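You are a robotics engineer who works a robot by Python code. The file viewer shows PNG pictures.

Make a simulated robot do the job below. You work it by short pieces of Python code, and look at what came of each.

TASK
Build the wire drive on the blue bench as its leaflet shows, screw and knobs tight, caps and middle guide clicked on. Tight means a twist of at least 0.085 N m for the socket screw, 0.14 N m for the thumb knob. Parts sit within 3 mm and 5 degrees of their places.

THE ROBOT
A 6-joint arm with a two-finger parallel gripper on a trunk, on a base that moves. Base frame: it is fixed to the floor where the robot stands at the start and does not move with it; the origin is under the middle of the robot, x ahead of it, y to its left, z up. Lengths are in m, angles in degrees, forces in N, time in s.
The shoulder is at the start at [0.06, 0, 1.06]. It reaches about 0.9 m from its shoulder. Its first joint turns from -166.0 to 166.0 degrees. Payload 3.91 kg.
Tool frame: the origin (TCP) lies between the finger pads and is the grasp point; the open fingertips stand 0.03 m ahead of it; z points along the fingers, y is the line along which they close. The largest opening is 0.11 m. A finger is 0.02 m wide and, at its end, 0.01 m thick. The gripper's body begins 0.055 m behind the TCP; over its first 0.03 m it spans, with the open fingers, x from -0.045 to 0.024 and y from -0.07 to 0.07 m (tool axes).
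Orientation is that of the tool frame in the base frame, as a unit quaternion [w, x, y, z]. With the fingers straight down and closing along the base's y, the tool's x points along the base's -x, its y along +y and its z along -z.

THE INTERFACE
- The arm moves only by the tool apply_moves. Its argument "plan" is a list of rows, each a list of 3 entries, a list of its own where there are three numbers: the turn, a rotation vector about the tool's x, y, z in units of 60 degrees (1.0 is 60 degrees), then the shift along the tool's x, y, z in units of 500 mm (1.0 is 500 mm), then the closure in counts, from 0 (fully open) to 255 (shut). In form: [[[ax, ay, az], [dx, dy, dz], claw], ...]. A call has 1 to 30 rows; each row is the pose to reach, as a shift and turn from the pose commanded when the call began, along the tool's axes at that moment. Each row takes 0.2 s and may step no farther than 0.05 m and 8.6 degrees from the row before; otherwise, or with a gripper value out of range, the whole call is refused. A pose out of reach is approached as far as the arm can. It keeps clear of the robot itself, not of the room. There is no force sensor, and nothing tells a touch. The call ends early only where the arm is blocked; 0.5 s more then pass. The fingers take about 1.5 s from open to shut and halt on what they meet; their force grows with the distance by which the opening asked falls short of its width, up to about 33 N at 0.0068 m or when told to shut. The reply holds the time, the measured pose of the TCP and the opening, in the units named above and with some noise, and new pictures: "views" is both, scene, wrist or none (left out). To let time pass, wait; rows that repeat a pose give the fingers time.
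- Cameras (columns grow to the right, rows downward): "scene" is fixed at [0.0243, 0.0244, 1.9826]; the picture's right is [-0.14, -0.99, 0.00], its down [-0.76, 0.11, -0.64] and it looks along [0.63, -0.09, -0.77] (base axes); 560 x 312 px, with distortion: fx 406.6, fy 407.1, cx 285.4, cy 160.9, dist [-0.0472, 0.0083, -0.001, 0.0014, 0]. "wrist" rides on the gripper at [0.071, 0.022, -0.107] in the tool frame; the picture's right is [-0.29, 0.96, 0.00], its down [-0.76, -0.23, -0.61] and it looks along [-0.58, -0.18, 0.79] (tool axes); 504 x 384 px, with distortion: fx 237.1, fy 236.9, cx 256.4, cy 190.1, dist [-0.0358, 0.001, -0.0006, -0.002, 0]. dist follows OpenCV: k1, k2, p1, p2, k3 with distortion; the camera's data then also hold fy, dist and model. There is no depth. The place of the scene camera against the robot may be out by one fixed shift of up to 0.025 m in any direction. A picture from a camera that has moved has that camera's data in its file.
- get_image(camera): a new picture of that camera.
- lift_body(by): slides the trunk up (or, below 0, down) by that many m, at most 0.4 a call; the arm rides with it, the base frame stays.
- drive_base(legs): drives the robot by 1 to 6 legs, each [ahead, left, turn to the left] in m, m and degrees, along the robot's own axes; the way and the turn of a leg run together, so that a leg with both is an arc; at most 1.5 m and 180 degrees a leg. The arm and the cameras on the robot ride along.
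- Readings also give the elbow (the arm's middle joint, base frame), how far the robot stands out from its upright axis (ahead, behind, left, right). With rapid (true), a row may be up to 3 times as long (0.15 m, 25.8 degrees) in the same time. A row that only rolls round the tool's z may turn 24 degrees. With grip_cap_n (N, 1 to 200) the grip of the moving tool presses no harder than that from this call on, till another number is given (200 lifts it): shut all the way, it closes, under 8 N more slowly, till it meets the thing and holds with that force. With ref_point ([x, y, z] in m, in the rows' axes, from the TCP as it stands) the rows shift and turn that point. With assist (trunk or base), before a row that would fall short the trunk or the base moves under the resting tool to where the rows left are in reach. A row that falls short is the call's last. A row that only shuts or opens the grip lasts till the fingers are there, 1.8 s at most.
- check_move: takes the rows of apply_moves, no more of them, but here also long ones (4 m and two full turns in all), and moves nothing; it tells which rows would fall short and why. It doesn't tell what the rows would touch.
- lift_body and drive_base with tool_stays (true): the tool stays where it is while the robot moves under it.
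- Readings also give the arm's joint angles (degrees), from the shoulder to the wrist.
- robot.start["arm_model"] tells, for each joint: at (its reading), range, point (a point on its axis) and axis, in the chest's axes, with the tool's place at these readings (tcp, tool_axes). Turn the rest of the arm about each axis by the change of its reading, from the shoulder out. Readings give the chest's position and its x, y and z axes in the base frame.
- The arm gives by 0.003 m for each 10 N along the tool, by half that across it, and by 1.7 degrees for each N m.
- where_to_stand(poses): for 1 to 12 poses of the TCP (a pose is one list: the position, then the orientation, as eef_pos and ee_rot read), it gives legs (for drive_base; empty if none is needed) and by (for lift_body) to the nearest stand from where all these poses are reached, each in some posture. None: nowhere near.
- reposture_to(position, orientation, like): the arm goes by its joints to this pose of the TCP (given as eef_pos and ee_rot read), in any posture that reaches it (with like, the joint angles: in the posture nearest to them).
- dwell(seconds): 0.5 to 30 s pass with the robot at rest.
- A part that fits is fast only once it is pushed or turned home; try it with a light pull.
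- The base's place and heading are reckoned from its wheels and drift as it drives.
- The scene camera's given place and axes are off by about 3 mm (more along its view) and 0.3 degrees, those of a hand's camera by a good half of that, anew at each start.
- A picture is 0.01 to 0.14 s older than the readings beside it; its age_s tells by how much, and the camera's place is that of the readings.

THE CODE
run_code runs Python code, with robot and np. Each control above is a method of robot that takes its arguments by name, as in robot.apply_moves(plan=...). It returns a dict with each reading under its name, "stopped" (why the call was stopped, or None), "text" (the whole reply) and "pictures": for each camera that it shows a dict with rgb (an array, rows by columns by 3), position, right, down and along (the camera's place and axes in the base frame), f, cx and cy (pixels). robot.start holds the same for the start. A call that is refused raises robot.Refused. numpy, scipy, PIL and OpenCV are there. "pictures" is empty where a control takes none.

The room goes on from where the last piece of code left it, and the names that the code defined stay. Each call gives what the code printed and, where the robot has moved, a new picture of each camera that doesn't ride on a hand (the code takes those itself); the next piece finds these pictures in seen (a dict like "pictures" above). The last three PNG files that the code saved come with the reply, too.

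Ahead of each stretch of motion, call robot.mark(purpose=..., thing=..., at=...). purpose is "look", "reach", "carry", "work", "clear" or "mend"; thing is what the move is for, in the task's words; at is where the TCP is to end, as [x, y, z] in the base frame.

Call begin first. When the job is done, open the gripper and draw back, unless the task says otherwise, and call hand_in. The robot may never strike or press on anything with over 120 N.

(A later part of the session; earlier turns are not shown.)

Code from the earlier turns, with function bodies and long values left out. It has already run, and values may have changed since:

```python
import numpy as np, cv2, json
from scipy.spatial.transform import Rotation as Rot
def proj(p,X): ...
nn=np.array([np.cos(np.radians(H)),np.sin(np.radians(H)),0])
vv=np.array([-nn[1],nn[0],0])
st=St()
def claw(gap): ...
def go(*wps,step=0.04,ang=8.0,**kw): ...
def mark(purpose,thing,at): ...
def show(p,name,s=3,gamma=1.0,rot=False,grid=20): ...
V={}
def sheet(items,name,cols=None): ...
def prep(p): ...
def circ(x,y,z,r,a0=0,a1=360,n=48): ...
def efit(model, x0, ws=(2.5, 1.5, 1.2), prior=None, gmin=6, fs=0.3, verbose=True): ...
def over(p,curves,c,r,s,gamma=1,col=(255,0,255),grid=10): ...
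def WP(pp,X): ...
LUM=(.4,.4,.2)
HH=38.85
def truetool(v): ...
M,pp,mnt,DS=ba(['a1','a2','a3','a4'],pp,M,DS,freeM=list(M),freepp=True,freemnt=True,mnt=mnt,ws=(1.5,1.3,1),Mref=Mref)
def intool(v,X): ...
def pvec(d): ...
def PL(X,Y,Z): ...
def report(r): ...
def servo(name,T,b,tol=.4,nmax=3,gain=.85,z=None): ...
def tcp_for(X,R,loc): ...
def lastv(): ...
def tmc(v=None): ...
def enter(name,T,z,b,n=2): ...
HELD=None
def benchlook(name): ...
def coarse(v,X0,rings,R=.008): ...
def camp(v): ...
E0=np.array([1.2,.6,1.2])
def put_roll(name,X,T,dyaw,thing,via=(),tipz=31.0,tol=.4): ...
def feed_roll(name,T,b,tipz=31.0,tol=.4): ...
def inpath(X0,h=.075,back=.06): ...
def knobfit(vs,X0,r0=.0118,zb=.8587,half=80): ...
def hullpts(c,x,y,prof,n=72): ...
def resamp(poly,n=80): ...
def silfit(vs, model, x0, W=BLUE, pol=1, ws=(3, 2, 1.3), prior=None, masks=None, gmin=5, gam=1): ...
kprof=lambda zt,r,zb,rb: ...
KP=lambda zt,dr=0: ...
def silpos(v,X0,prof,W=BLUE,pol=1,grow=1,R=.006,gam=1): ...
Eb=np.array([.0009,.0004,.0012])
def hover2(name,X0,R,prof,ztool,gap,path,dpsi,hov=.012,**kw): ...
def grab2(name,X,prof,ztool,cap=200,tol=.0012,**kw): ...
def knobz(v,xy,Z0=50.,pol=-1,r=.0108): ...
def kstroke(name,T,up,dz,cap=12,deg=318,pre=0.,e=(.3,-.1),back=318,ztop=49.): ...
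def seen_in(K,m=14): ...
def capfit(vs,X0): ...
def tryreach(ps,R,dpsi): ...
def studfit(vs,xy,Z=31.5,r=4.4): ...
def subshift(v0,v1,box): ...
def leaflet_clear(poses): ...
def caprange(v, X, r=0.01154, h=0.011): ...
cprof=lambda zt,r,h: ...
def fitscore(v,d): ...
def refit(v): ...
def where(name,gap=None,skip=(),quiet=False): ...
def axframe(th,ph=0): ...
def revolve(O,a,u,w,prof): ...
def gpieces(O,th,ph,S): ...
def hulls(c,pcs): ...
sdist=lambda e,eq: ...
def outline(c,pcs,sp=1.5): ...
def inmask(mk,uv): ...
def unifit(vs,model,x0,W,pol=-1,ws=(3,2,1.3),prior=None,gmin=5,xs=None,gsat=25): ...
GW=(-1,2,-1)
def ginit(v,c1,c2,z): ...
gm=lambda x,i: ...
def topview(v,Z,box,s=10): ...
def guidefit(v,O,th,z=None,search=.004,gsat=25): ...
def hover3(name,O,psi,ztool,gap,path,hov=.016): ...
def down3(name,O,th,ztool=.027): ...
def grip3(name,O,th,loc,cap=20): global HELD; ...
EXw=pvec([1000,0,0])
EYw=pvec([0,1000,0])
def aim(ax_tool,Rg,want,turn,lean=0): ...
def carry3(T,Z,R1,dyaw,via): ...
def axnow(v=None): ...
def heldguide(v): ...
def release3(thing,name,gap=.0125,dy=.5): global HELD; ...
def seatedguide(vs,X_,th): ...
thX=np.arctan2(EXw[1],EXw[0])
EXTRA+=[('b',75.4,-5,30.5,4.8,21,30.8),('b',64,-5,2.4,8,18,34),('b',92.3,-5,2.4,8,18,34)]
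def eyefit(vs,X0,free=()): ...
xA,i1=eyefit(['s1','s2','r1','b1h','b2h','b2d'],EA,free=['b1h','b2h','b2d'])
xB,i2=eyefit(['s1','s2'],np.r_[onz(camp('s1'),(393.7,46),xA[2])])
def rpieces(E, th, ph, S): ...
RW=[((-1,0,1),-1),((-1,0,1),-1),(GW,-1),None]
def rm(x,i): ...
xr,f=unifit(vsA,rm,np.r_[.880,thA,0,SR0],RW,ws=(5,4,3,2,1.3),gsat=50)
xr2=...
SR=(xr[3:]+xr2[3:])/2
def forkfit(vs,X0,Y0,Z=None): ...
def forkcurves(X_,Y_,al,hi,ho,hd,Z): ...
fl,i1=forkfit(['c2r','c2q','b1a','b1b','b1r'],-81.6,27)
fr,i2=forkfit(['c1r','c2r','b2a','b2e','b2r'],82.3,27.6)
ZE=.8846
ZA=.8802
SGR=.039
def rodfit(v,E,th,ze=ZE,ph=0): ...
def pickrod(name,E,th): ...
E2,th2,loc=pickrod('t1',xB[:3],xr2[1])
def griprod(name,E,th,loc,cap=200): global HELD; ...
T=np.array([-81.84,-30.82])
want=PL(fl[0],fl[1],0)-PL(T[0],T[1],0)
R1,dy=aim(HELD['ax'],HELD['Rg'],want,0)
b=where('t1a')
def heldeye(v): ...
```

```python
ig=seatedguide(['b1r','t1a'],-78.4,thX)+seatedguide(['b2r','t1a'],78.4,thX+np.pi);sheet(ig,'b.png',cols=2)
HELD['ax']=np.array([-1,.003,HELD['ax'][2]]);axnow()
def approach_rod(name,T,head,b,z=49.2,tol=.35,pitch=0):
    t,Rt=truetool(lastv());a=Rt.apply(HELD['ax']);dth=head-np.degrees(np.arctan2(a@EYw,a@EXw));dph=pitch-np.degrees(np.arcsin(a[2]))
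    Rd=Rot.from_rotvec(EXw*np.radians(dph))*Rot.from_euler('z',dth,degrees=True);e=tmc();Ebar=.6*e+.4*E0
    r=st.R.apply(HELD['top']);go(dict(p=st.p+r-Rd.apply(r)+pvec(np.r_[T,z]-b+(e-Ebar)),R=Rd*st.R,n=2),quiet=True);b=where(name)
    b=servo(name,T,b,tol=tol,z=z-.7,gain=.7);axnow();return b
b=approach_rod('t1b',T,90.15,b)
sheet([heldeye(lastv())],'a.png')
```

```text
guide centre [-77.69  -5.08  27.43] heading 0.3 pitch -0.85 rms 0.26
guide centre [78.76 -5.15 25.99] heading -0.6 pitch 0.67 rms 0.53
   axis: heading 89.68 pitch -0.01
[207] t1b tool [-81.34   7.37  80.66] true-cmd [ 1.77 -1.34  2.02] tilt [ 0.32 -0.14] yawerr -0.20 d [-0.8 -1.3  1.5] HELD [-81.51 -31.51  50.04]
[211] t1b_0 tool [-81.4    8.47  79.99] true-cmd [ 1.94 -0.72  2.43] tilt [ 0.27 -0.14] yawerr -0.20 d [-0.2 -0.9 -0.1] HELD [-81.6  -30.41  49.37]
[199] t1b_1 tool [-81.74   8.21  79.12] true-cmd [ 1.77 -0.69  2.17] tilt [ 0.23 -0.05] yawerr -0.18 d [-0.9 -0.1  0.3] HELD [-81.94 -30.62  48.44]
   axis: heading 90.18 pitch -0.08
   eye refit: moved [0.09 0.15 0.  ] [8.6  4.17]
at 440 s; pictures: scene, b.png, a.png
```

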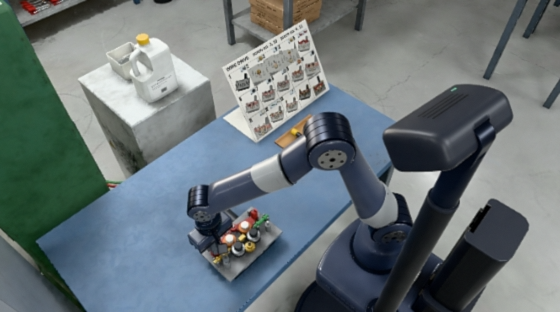

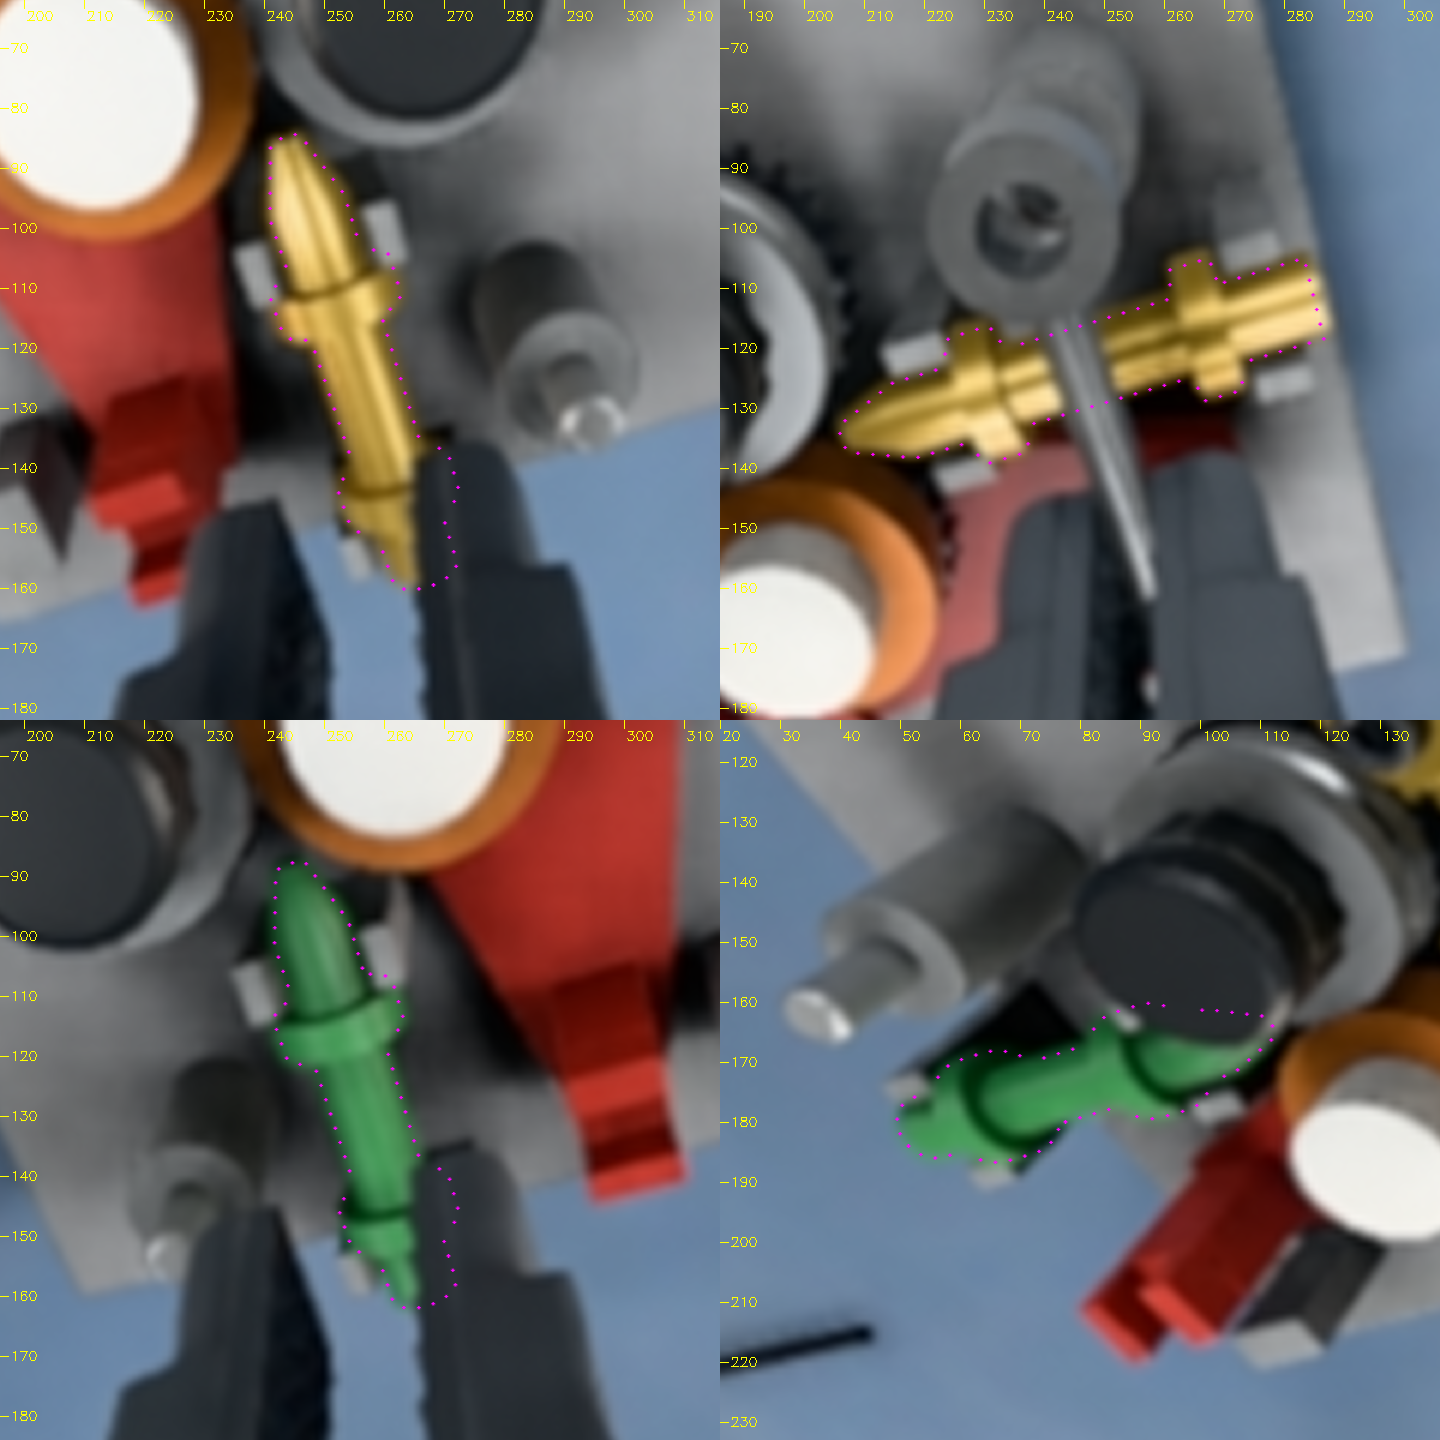

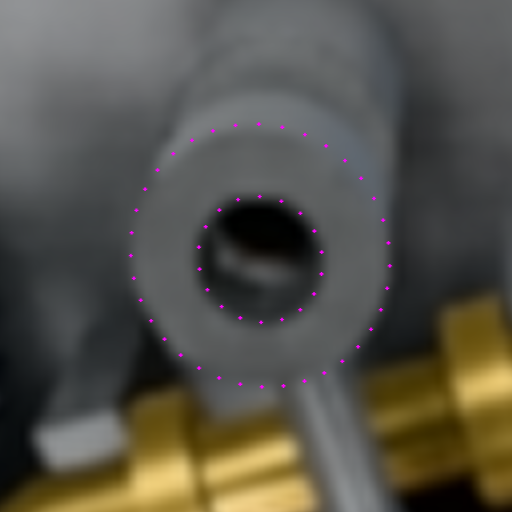

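```python
b=enter('t1c',T,44.0,b)
if b[2]<45.2:
    b=enter('t1e',T,38.0,b)
    if b[2]<39.3: b=enter('t1f',T,31.4,b,n=3)
axnow();sheet([heldeye(lastv())],'b.png');show(V[lastv()],'a.png',3)
```

```text
[201] t1c tool [-81.73   8.19  75.23] true-cmd [ 1.72 -0.6   2.73] tilt [ 0.23 -0.12] yawerr -0.21 d [ 0.1 -1.  -0.2] HELD [-81.96 -30.68  44.6 ]
   z lag 0.55
[192] t1e tool [-81.28   8.07  68.87] true-cmd [ 2.09 -0.63  2.97] tilt [ 0.15 -0.18] yawerr -0.30 d [-1.1 -1.  -0. ] HELD [-81.62 -30.82  38.28]
   z lag 0.0
[175] t1f tool [-81.36   8.04  63.98] true-cmd [ 2.15 -0.66  4.95] tilt [ 0.14 -0.09] yawerr -0.22 d [ 0.1 -1.1 -0.6] HELD [-81.64 -30.81  33.33]
   z lag 2.23
   axis: heading 90.14 pitch -0.12
   eye refit: moved [-0.12  0.12  0.  ] [8.47 4.05]
at 442 s; pictures: scene, b.png, a.png
```

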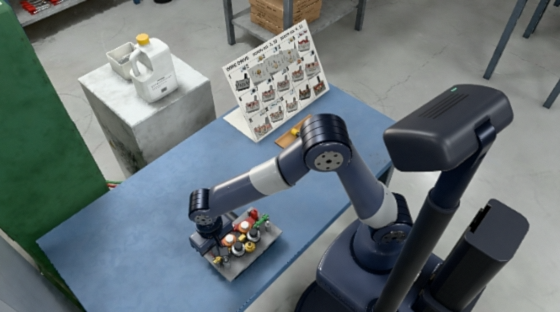

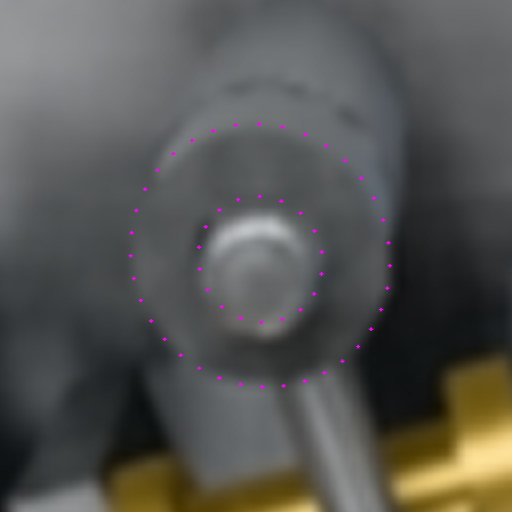

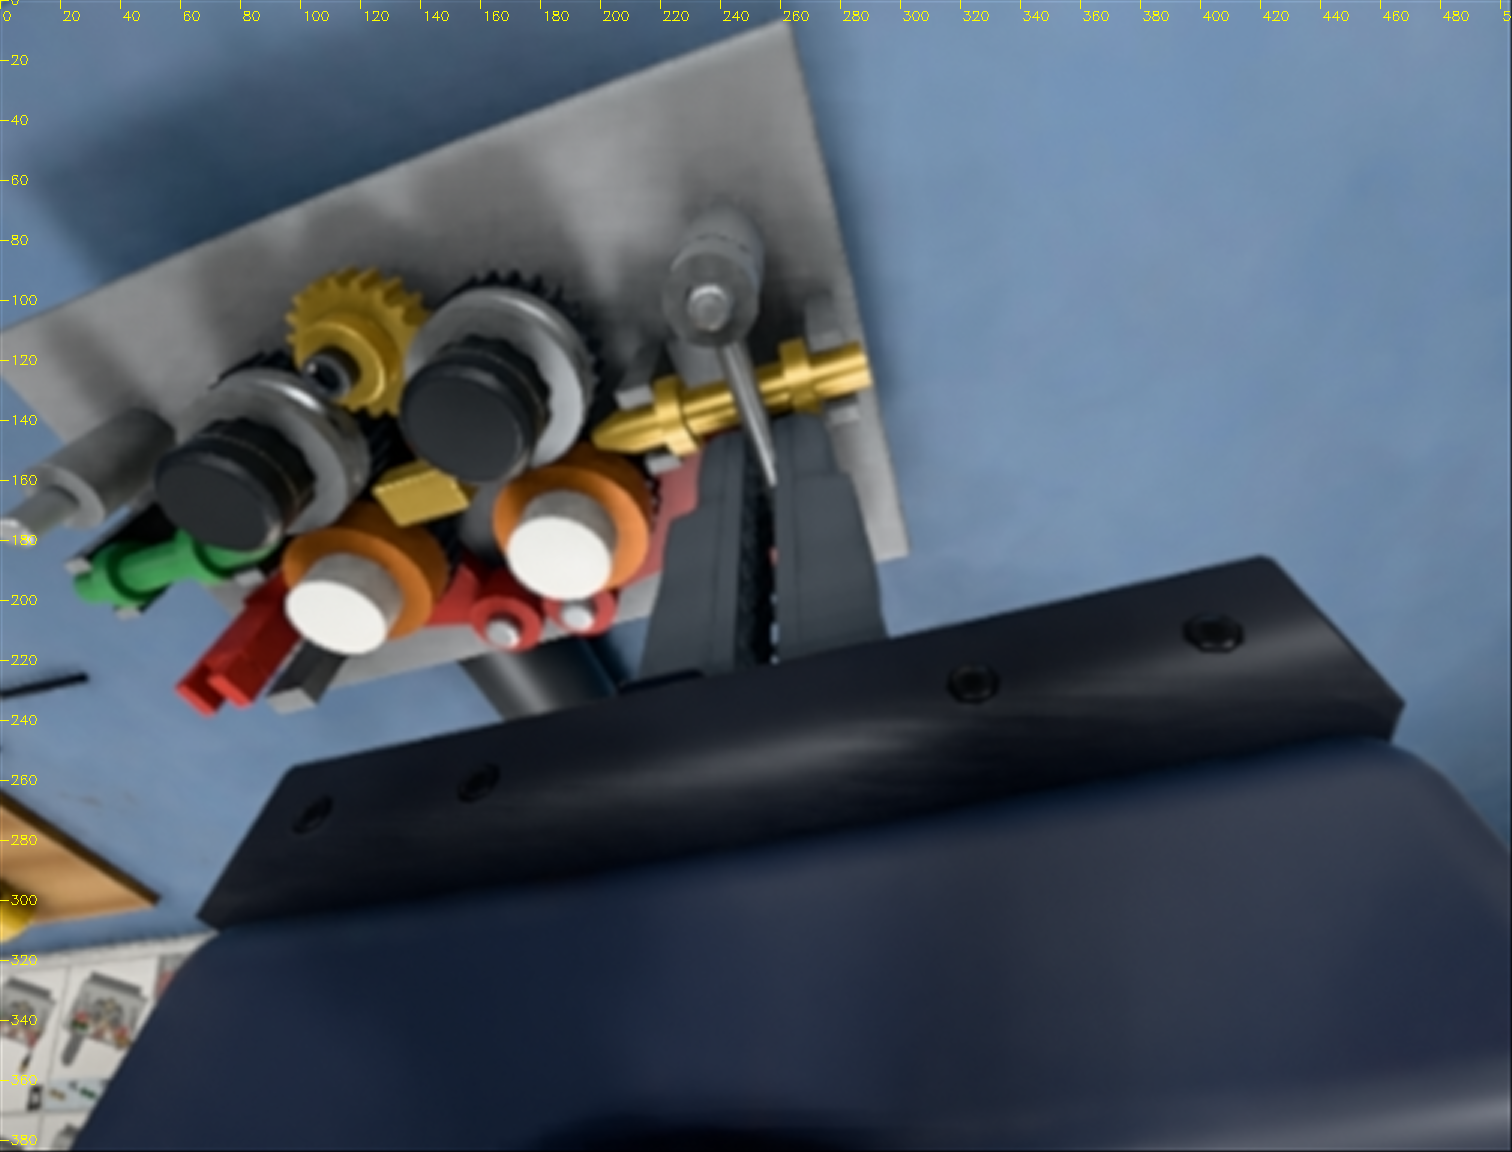

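```python
def release_rod(name):
    global HELD
    u=max(0,tmc()[2]-1.9);mark('clear','tension rod',st.p+[0,0,.045])
    go(dict(p=st.p+pvec([0,0,u])),dict(p=st.p+pvec([0,0,u]),c=claw(.012),n=2),dict(p=st.p+pvec([0,0,u+14])),dict(p=st.p+pvec([0,0,u+45]),c=claw(.017)),quiet=True);HELD=None;where(name)
release_rod('t1r')
EXTRA+=[('c',-81.8,-30.8,8.8,32,41),('b',-81.9,5,3,30,33,39.5),('b',-81.9,53,11,20,26,47)]
def seatedrod(vs,X_,zax=36.5):
    E=PL(X_,-30.82,zax);thY=np.arctan2(EYw[1],EYw[0])
    x,f=unifit(vs,lambda x,i:rpieces(x[:3],x[3],x[4],SR),[*E,thY,0],[(LUM,0),(LUM,0),(GW,-1),None],ws=(2.5,2,1.3),gsat=50,prior=lambda x:np.r_[(x[:2]-E[:2])/.0005*1.5,(x[2]-E[2])/.003*.3,x[4]/.03*.3])
    a=axframe(x[3],x[4])[0];print('rod eye',np.round(WP(pp,x[:3]),2),'knob',np.round(WP(pp,x[:3]+a*.093),2),'heading',round(np.degrees(x[3]-thY),2),'pitch',round(np.degrees(x[4]),2),'rms',round(unifit.rms,2));return f((70,70),5)
show(V['t1r'],'a.png',3)
```

```text
[241] t1r tool [-81.87   8.09 108.03] true-cmd [ 1.64 -0.61  0.95] tilt [0.18 0.21] yawerr -0.19 d [ 0.6 -0.5 -0.6]
at 444 s; pictures: scene, a.png
```

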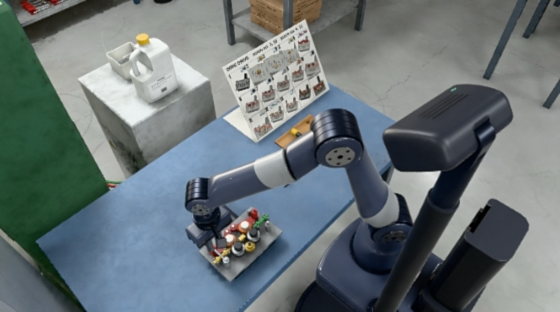

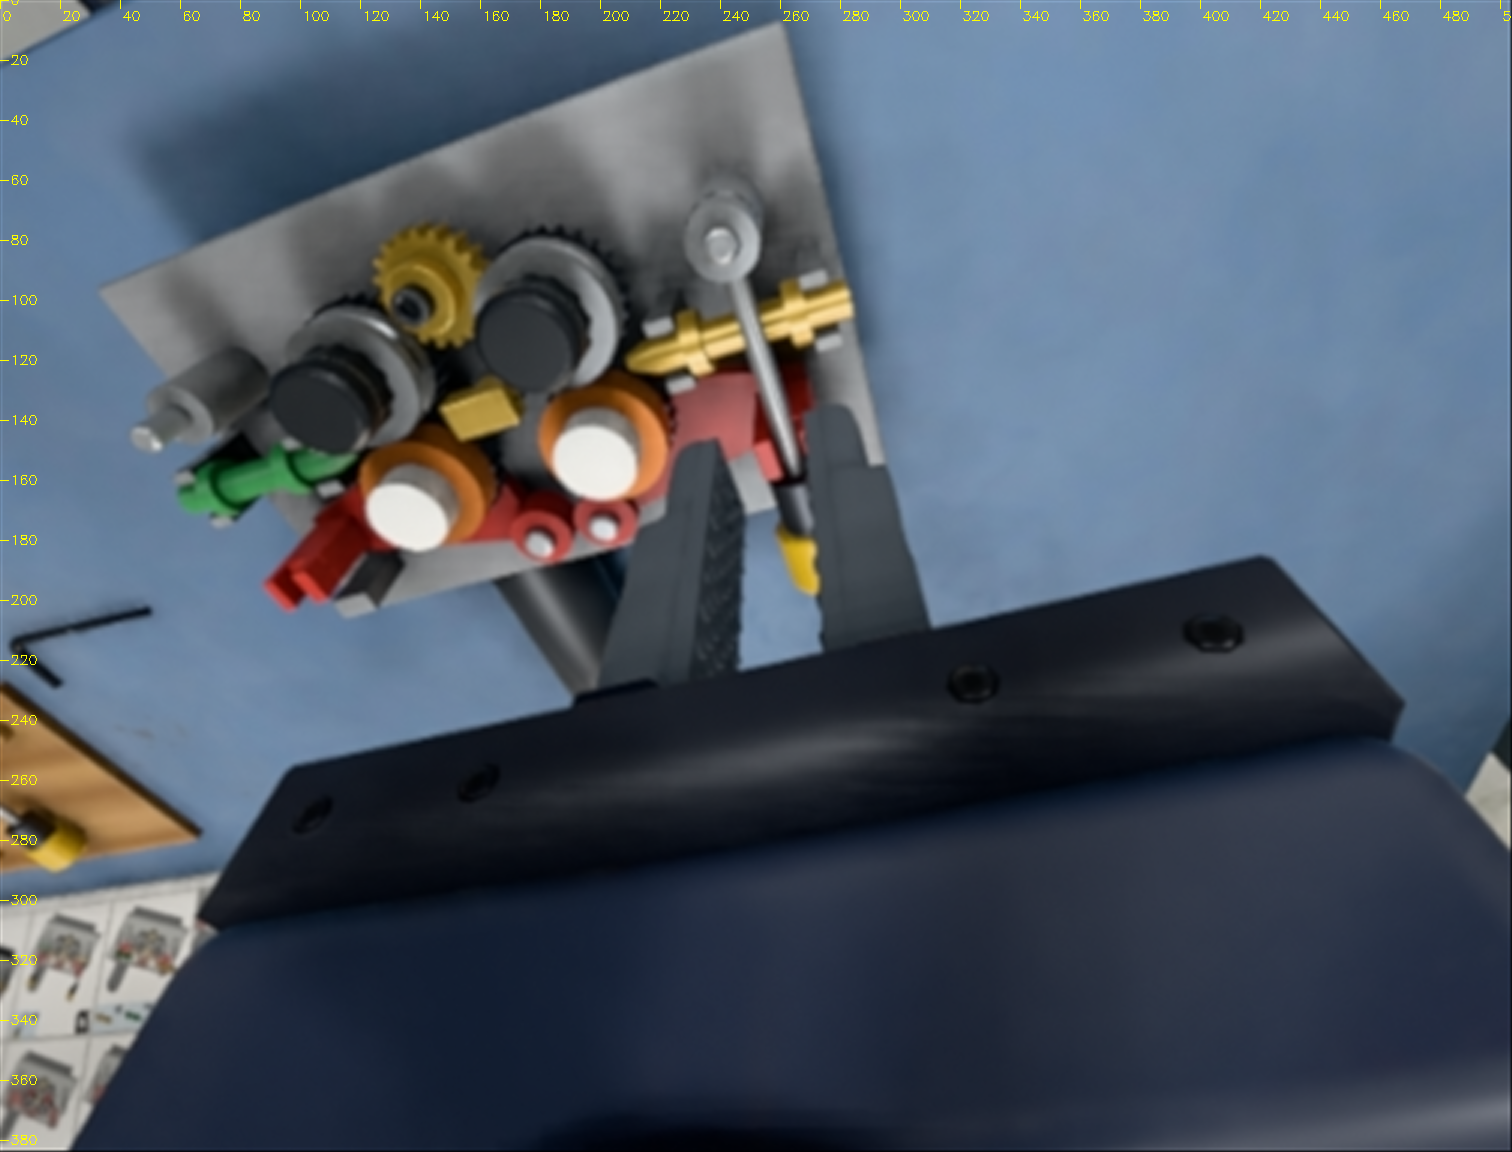

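```python
E2,th2,loc=pickrod('t2',xA[:3],xr[1])
```

```text
t 448.1 gap 0.0173 q7 -23.0 eef-cmd [-1.3 -1.4  1.2] 
t2h eye r [8.63 4.14] dth -0.13 rms 0.09
moved [-0.4  0.8  0. ] err [-0.2 -0.8  2.2] [-1.9  1.5 46.8]
t2d eye r [8.56 4.12] dth 0.09 rms 0.11
down: in tool [ 0.1   0.2  27.17] axis [-1.     -0.0007 -0.0041]
at 449 s; pictures: scene, a.png
```

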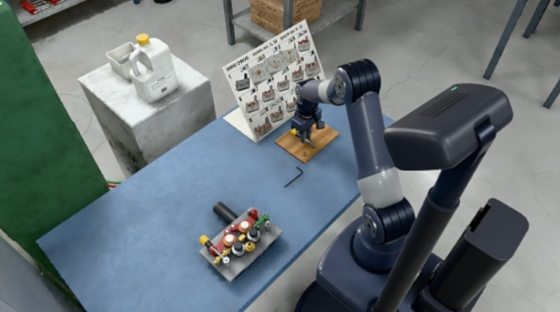

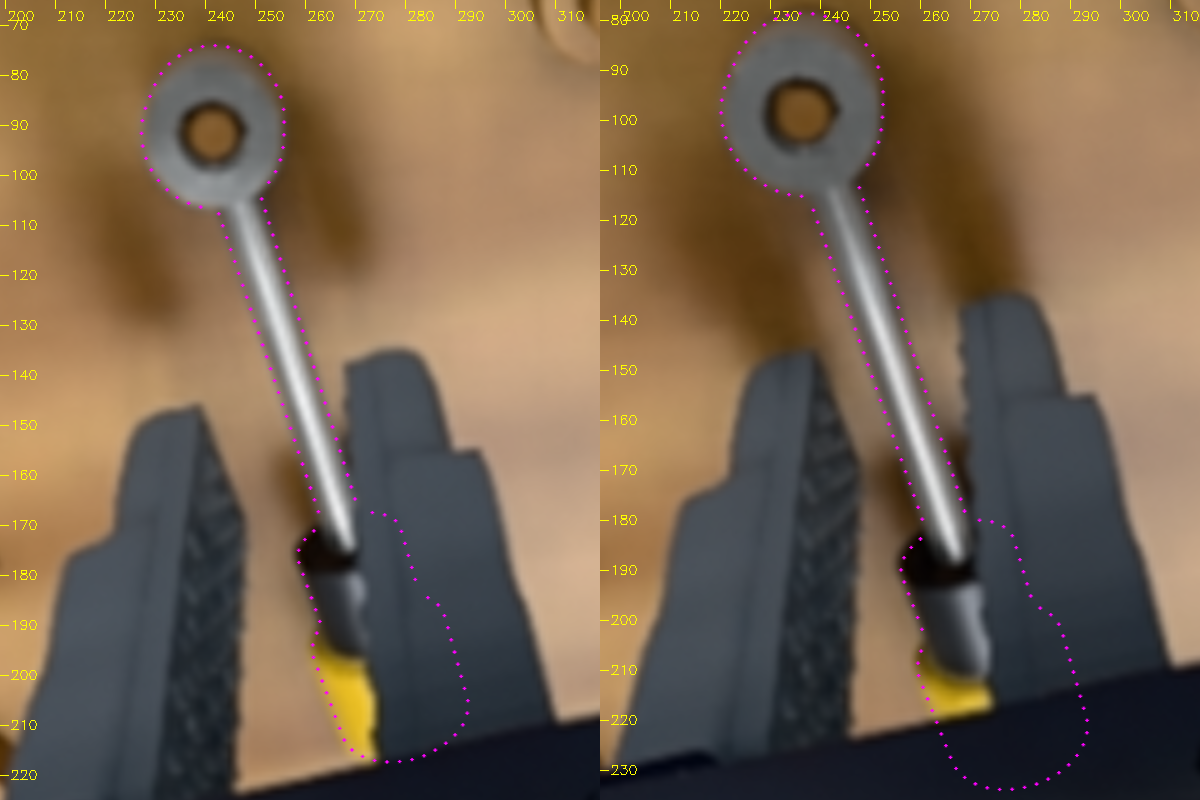

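```python
griprod('t2',E2,th2,loc)
assert .003<st.last['finger_gap']<.0065
HELD['ax']=np.array([-1,.5*(HELD['ax'][1]+.001),HELD['ax'][2]])
T=np.array([81.84,-30.82])
want=PL(fr[0],fr[1],0)-PL(T[0],T[1],0);head=np.degrees(np.arctan2(want@EYw,want@EXw));print(head)
R1,dy=aim(HELD['ax'],HELD['Rg'],want,0);R1=Rot.from_rotvec(EXw*np.radians(-1.5))*R1
mark('carry','tension rod',PL(T[0],T[1]+39,64))
carry3(T+[0,1],58,R1,dy,[st.p+[0,0,.075]+.04*vv-.035*nn]);b=where('t2a');axnow()
sheet([heldeye('t2a')],'b.png');show(V['t2a'],'c.png',3)
```

```text
t 449.5 gap 0.0049 q7 -23.2 eef-cmd [ 0.8 -2.7  1.7] 
t2g eye r [8.65 4.24] dth 0.34 rms 0.09
grip: eye in tool [39.12  0.33 28.03] shank at fingers [ 0.    0.54 27.97] axis [-1.      0.0055 -0.0014]
89.66089354923066
[132] t2a tool [82.67 11.35 90.37] true-cmd [1.28 1.78 2.13] tilt [-0.19 -1.61] yawerr 0.07 d [-0.2 -0.5 -0.6] HELD [ 81.94 -28.66  58.96]
   axis: heading 89.73 pitch -1.53
   eye refit: moved [0.02 0.04 0.  ] [8.44 4.28]
at 453 s; pictures: scene, a.png, b.png, c.png
```

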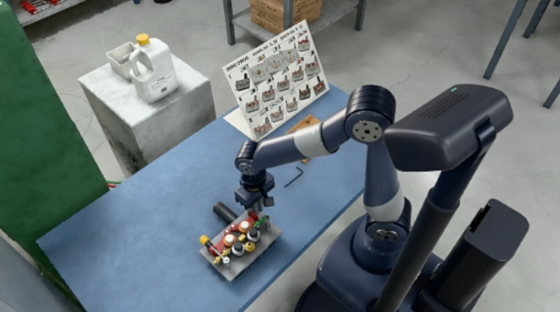

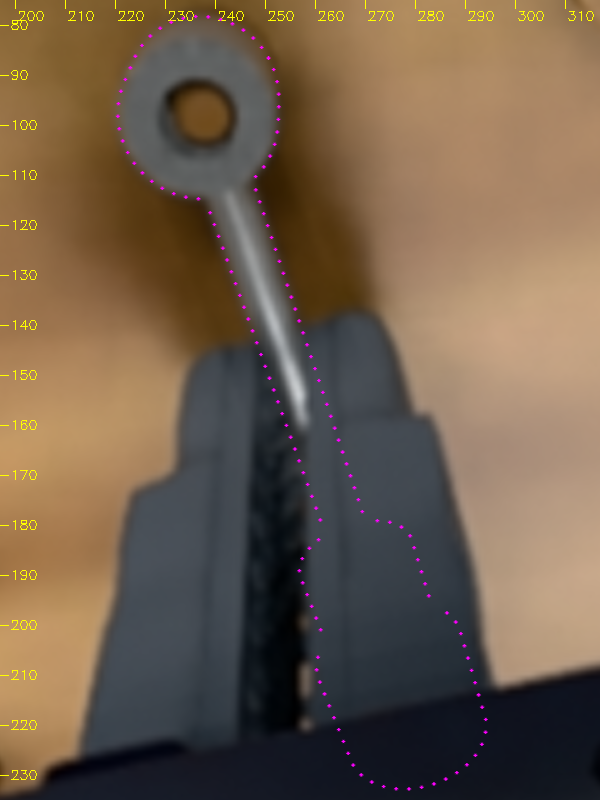

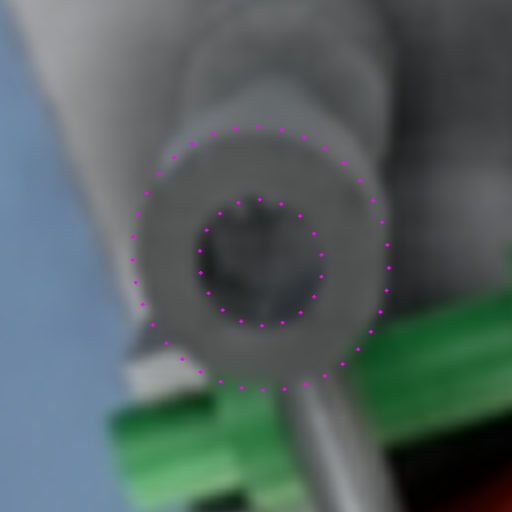

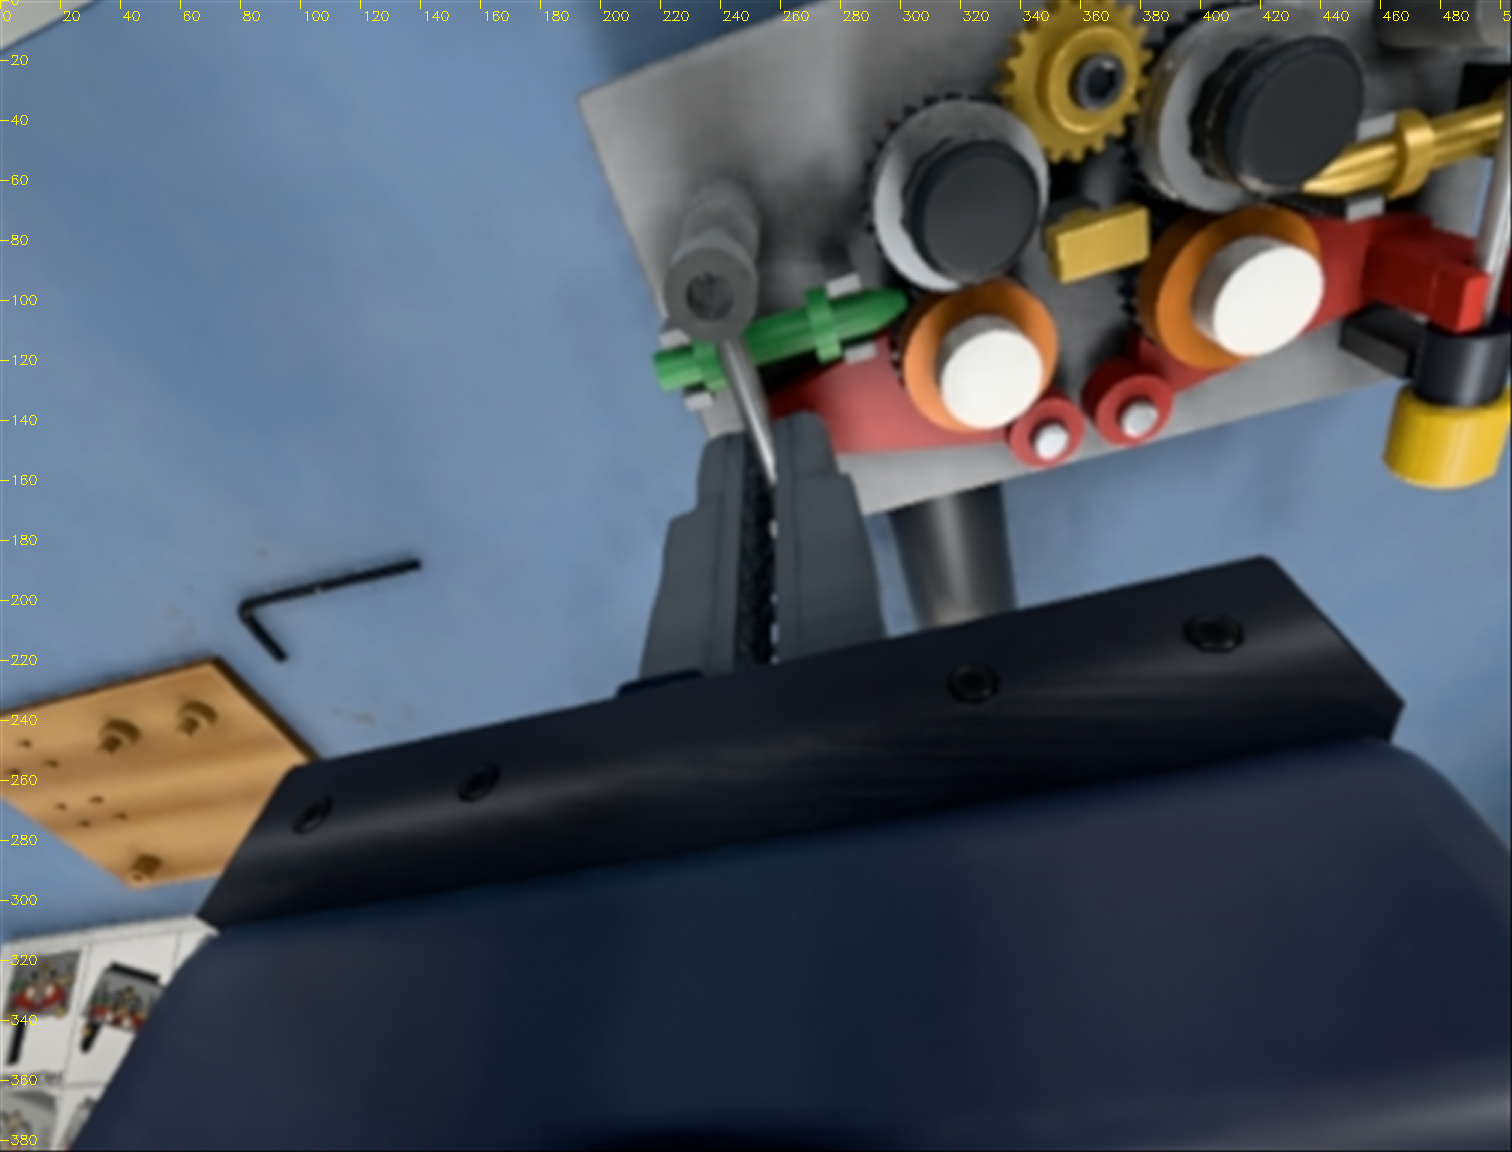

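```python
b=approach_rod('t2b',T+[0,1.7],head,b,z=47.9,tol=1.2,pitch=-3)
b=servo('t2bb',T+[0,.1],b,tol=.38,z=47.7,gain=.8);axnow()
sheet([heldeye(lastv())],'a.png')
```

```text
[117] t2b tool [82.75 10.63 77.99] true-cmd [1.37 0.26 1.47] tilt [-0.12 -2.87] yawerr 0.16 d [ 0.2 -0.3 -0.4] HELD [ 82.07 -30.06  47.46]
   axis: heading 89.75 pitch -2.80
[121] t2bb_0 tool [82.7  10.27 78.21] true-cmd [1.51 0.43 1.52] tilt [-0.15 -2.83] yawerr 0.16 d [ 0.1 -0.4 -0.5] HELD [ 82.01 -30.39  47.65]
   axis: heading 89.75 pitch -2.75
   eye refit: moved [0.1  0.09 0.  ] [8.42 4.18]
at 454 s; pictures: scene, a.png
```

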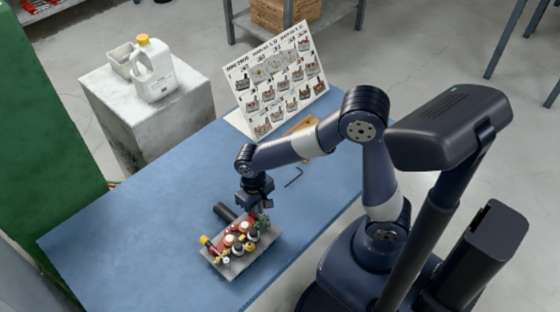

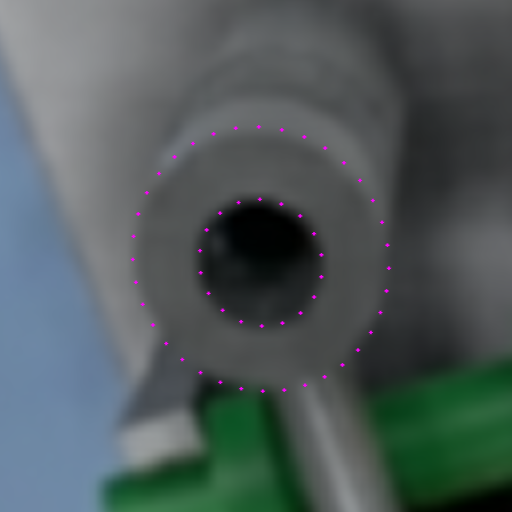

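```python
def enter_rod(name,T,z,b,dph,n=2):
    e0=tmc();Rd=Rot.from_rotvec(EXw*np.radians(dph));r=st.R.apply(HELD['top'])
    go(dict(p=st.p+r-Rd.apply(r)+pvec(np.r_[(np.array(T)-b[:2])*.6,z-b[2]]),R=Rd*st.R,n=n),quiet=True);b=where(name);print('   z lag',round(tmc()[2]-e0[2],2));axnow();return b
T=np.array([81.84,-30.7])
b=enter_rod('t2c',T,43.5,b,1.2)
if b[2]<44.7:
    b=enter_rod('t2e',T,38.0,b,1.5)
    if b[2]<39.3: b=enter_rod('t2f',T,31.8,b,0,n=3)
sheet([heldeye(lastv())],'b.png');show(V[lastv()],'a.png',3)
```

```text
[117] t2c tool [82.79  8.78 75.11] true-cmd [ 1.69 -0.23  1.73] tilt [-0.14 -1.97] yawerr 0.14 d [0.  0.9 1.6] HELD [ 82.08 -31.43  43.95]
   z lag 0.21
   axis: heading 89.73 pitch -1.89
[110] t2e tool [82.41  7.89 70.19] true-cmd [ 1.46 -0.73  1.72] tilt [-0.1  -0.36] yawerr 0.03 d [-0.3 -1.   0.5] HELD [ 81.65 -31.42  37.91]
   z lag 0.0
   axis: heading 89.73 pitch -1.89
[111] t2f tool [82.44  8.44 66.26] true-cmd [ 1.38 -0.6   3.9 ] tilt [-0.15 -0.31] yawerr 0.03 d [ 0.1 -0.4 -1.1] HELD [ 81.66 -30.84  33.95]
   z lag 2.17
   axis: heading 89.62 pitch -0.23
   eye refit: moved [0.22 0.13 0.  ] [8.57 3.88]
at 457 s; pictures: scene, b.png, a.png
```

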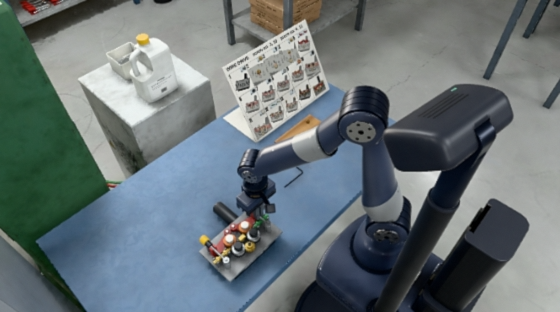

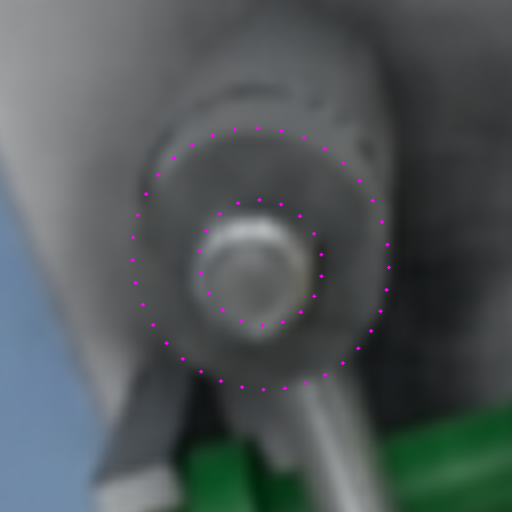

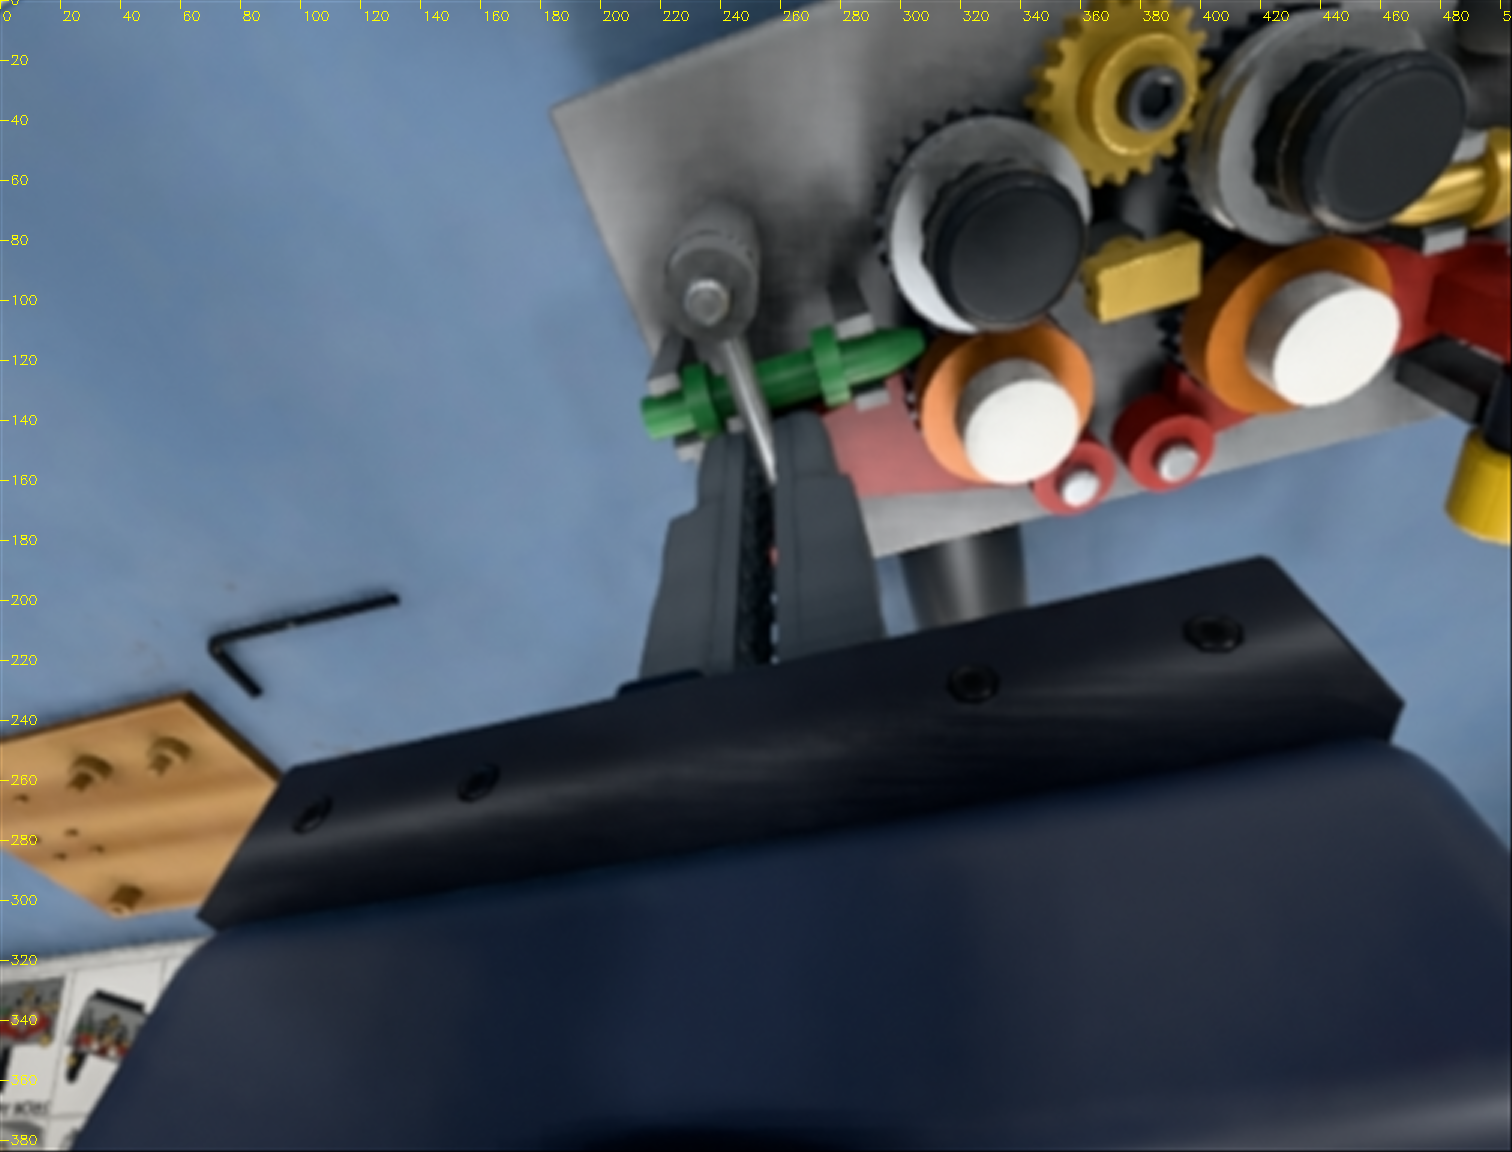

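```python
release_rod('t2r')
EXTRA+=[('c',81.8,-30.8,8.8,32,43),('b',82,5,3,30,35,41.5),('b',82,53,11,20,27,49.5)]
end=PL(35,55,165)
mark('clear','wire drive',end)
go(dict(p=st.p*.6+end*.4+[0,0,.012],c=claw(.07)),dict(p=end,c=0),step=.04);where('z1')
show(V['t2r'],'a.png',3);show(V['z1'],'b.png',3)
```

```text
[168] t2r tool [ 81.36   8.18 111.44] true-cmd [ 0.3  -0.86  2.08] tilt [ 0.01 -0.19] yawerr 0.08 d [-0.1  0.6 -0.3]
  t 459.6 gap 0.1089 q7 32.1 eef-cmd [ 0.5 -0.7  0.6] 
[150] z1 tool [ 35.99  55.15 167.62] true-cmd [0.99 0.15 2.62] tilt [-0.03 -0.65] yawerr 0.04 d [-0.2 -0.5 -0.1]
at 460 s; pictures: scene, a.png, b.png
```

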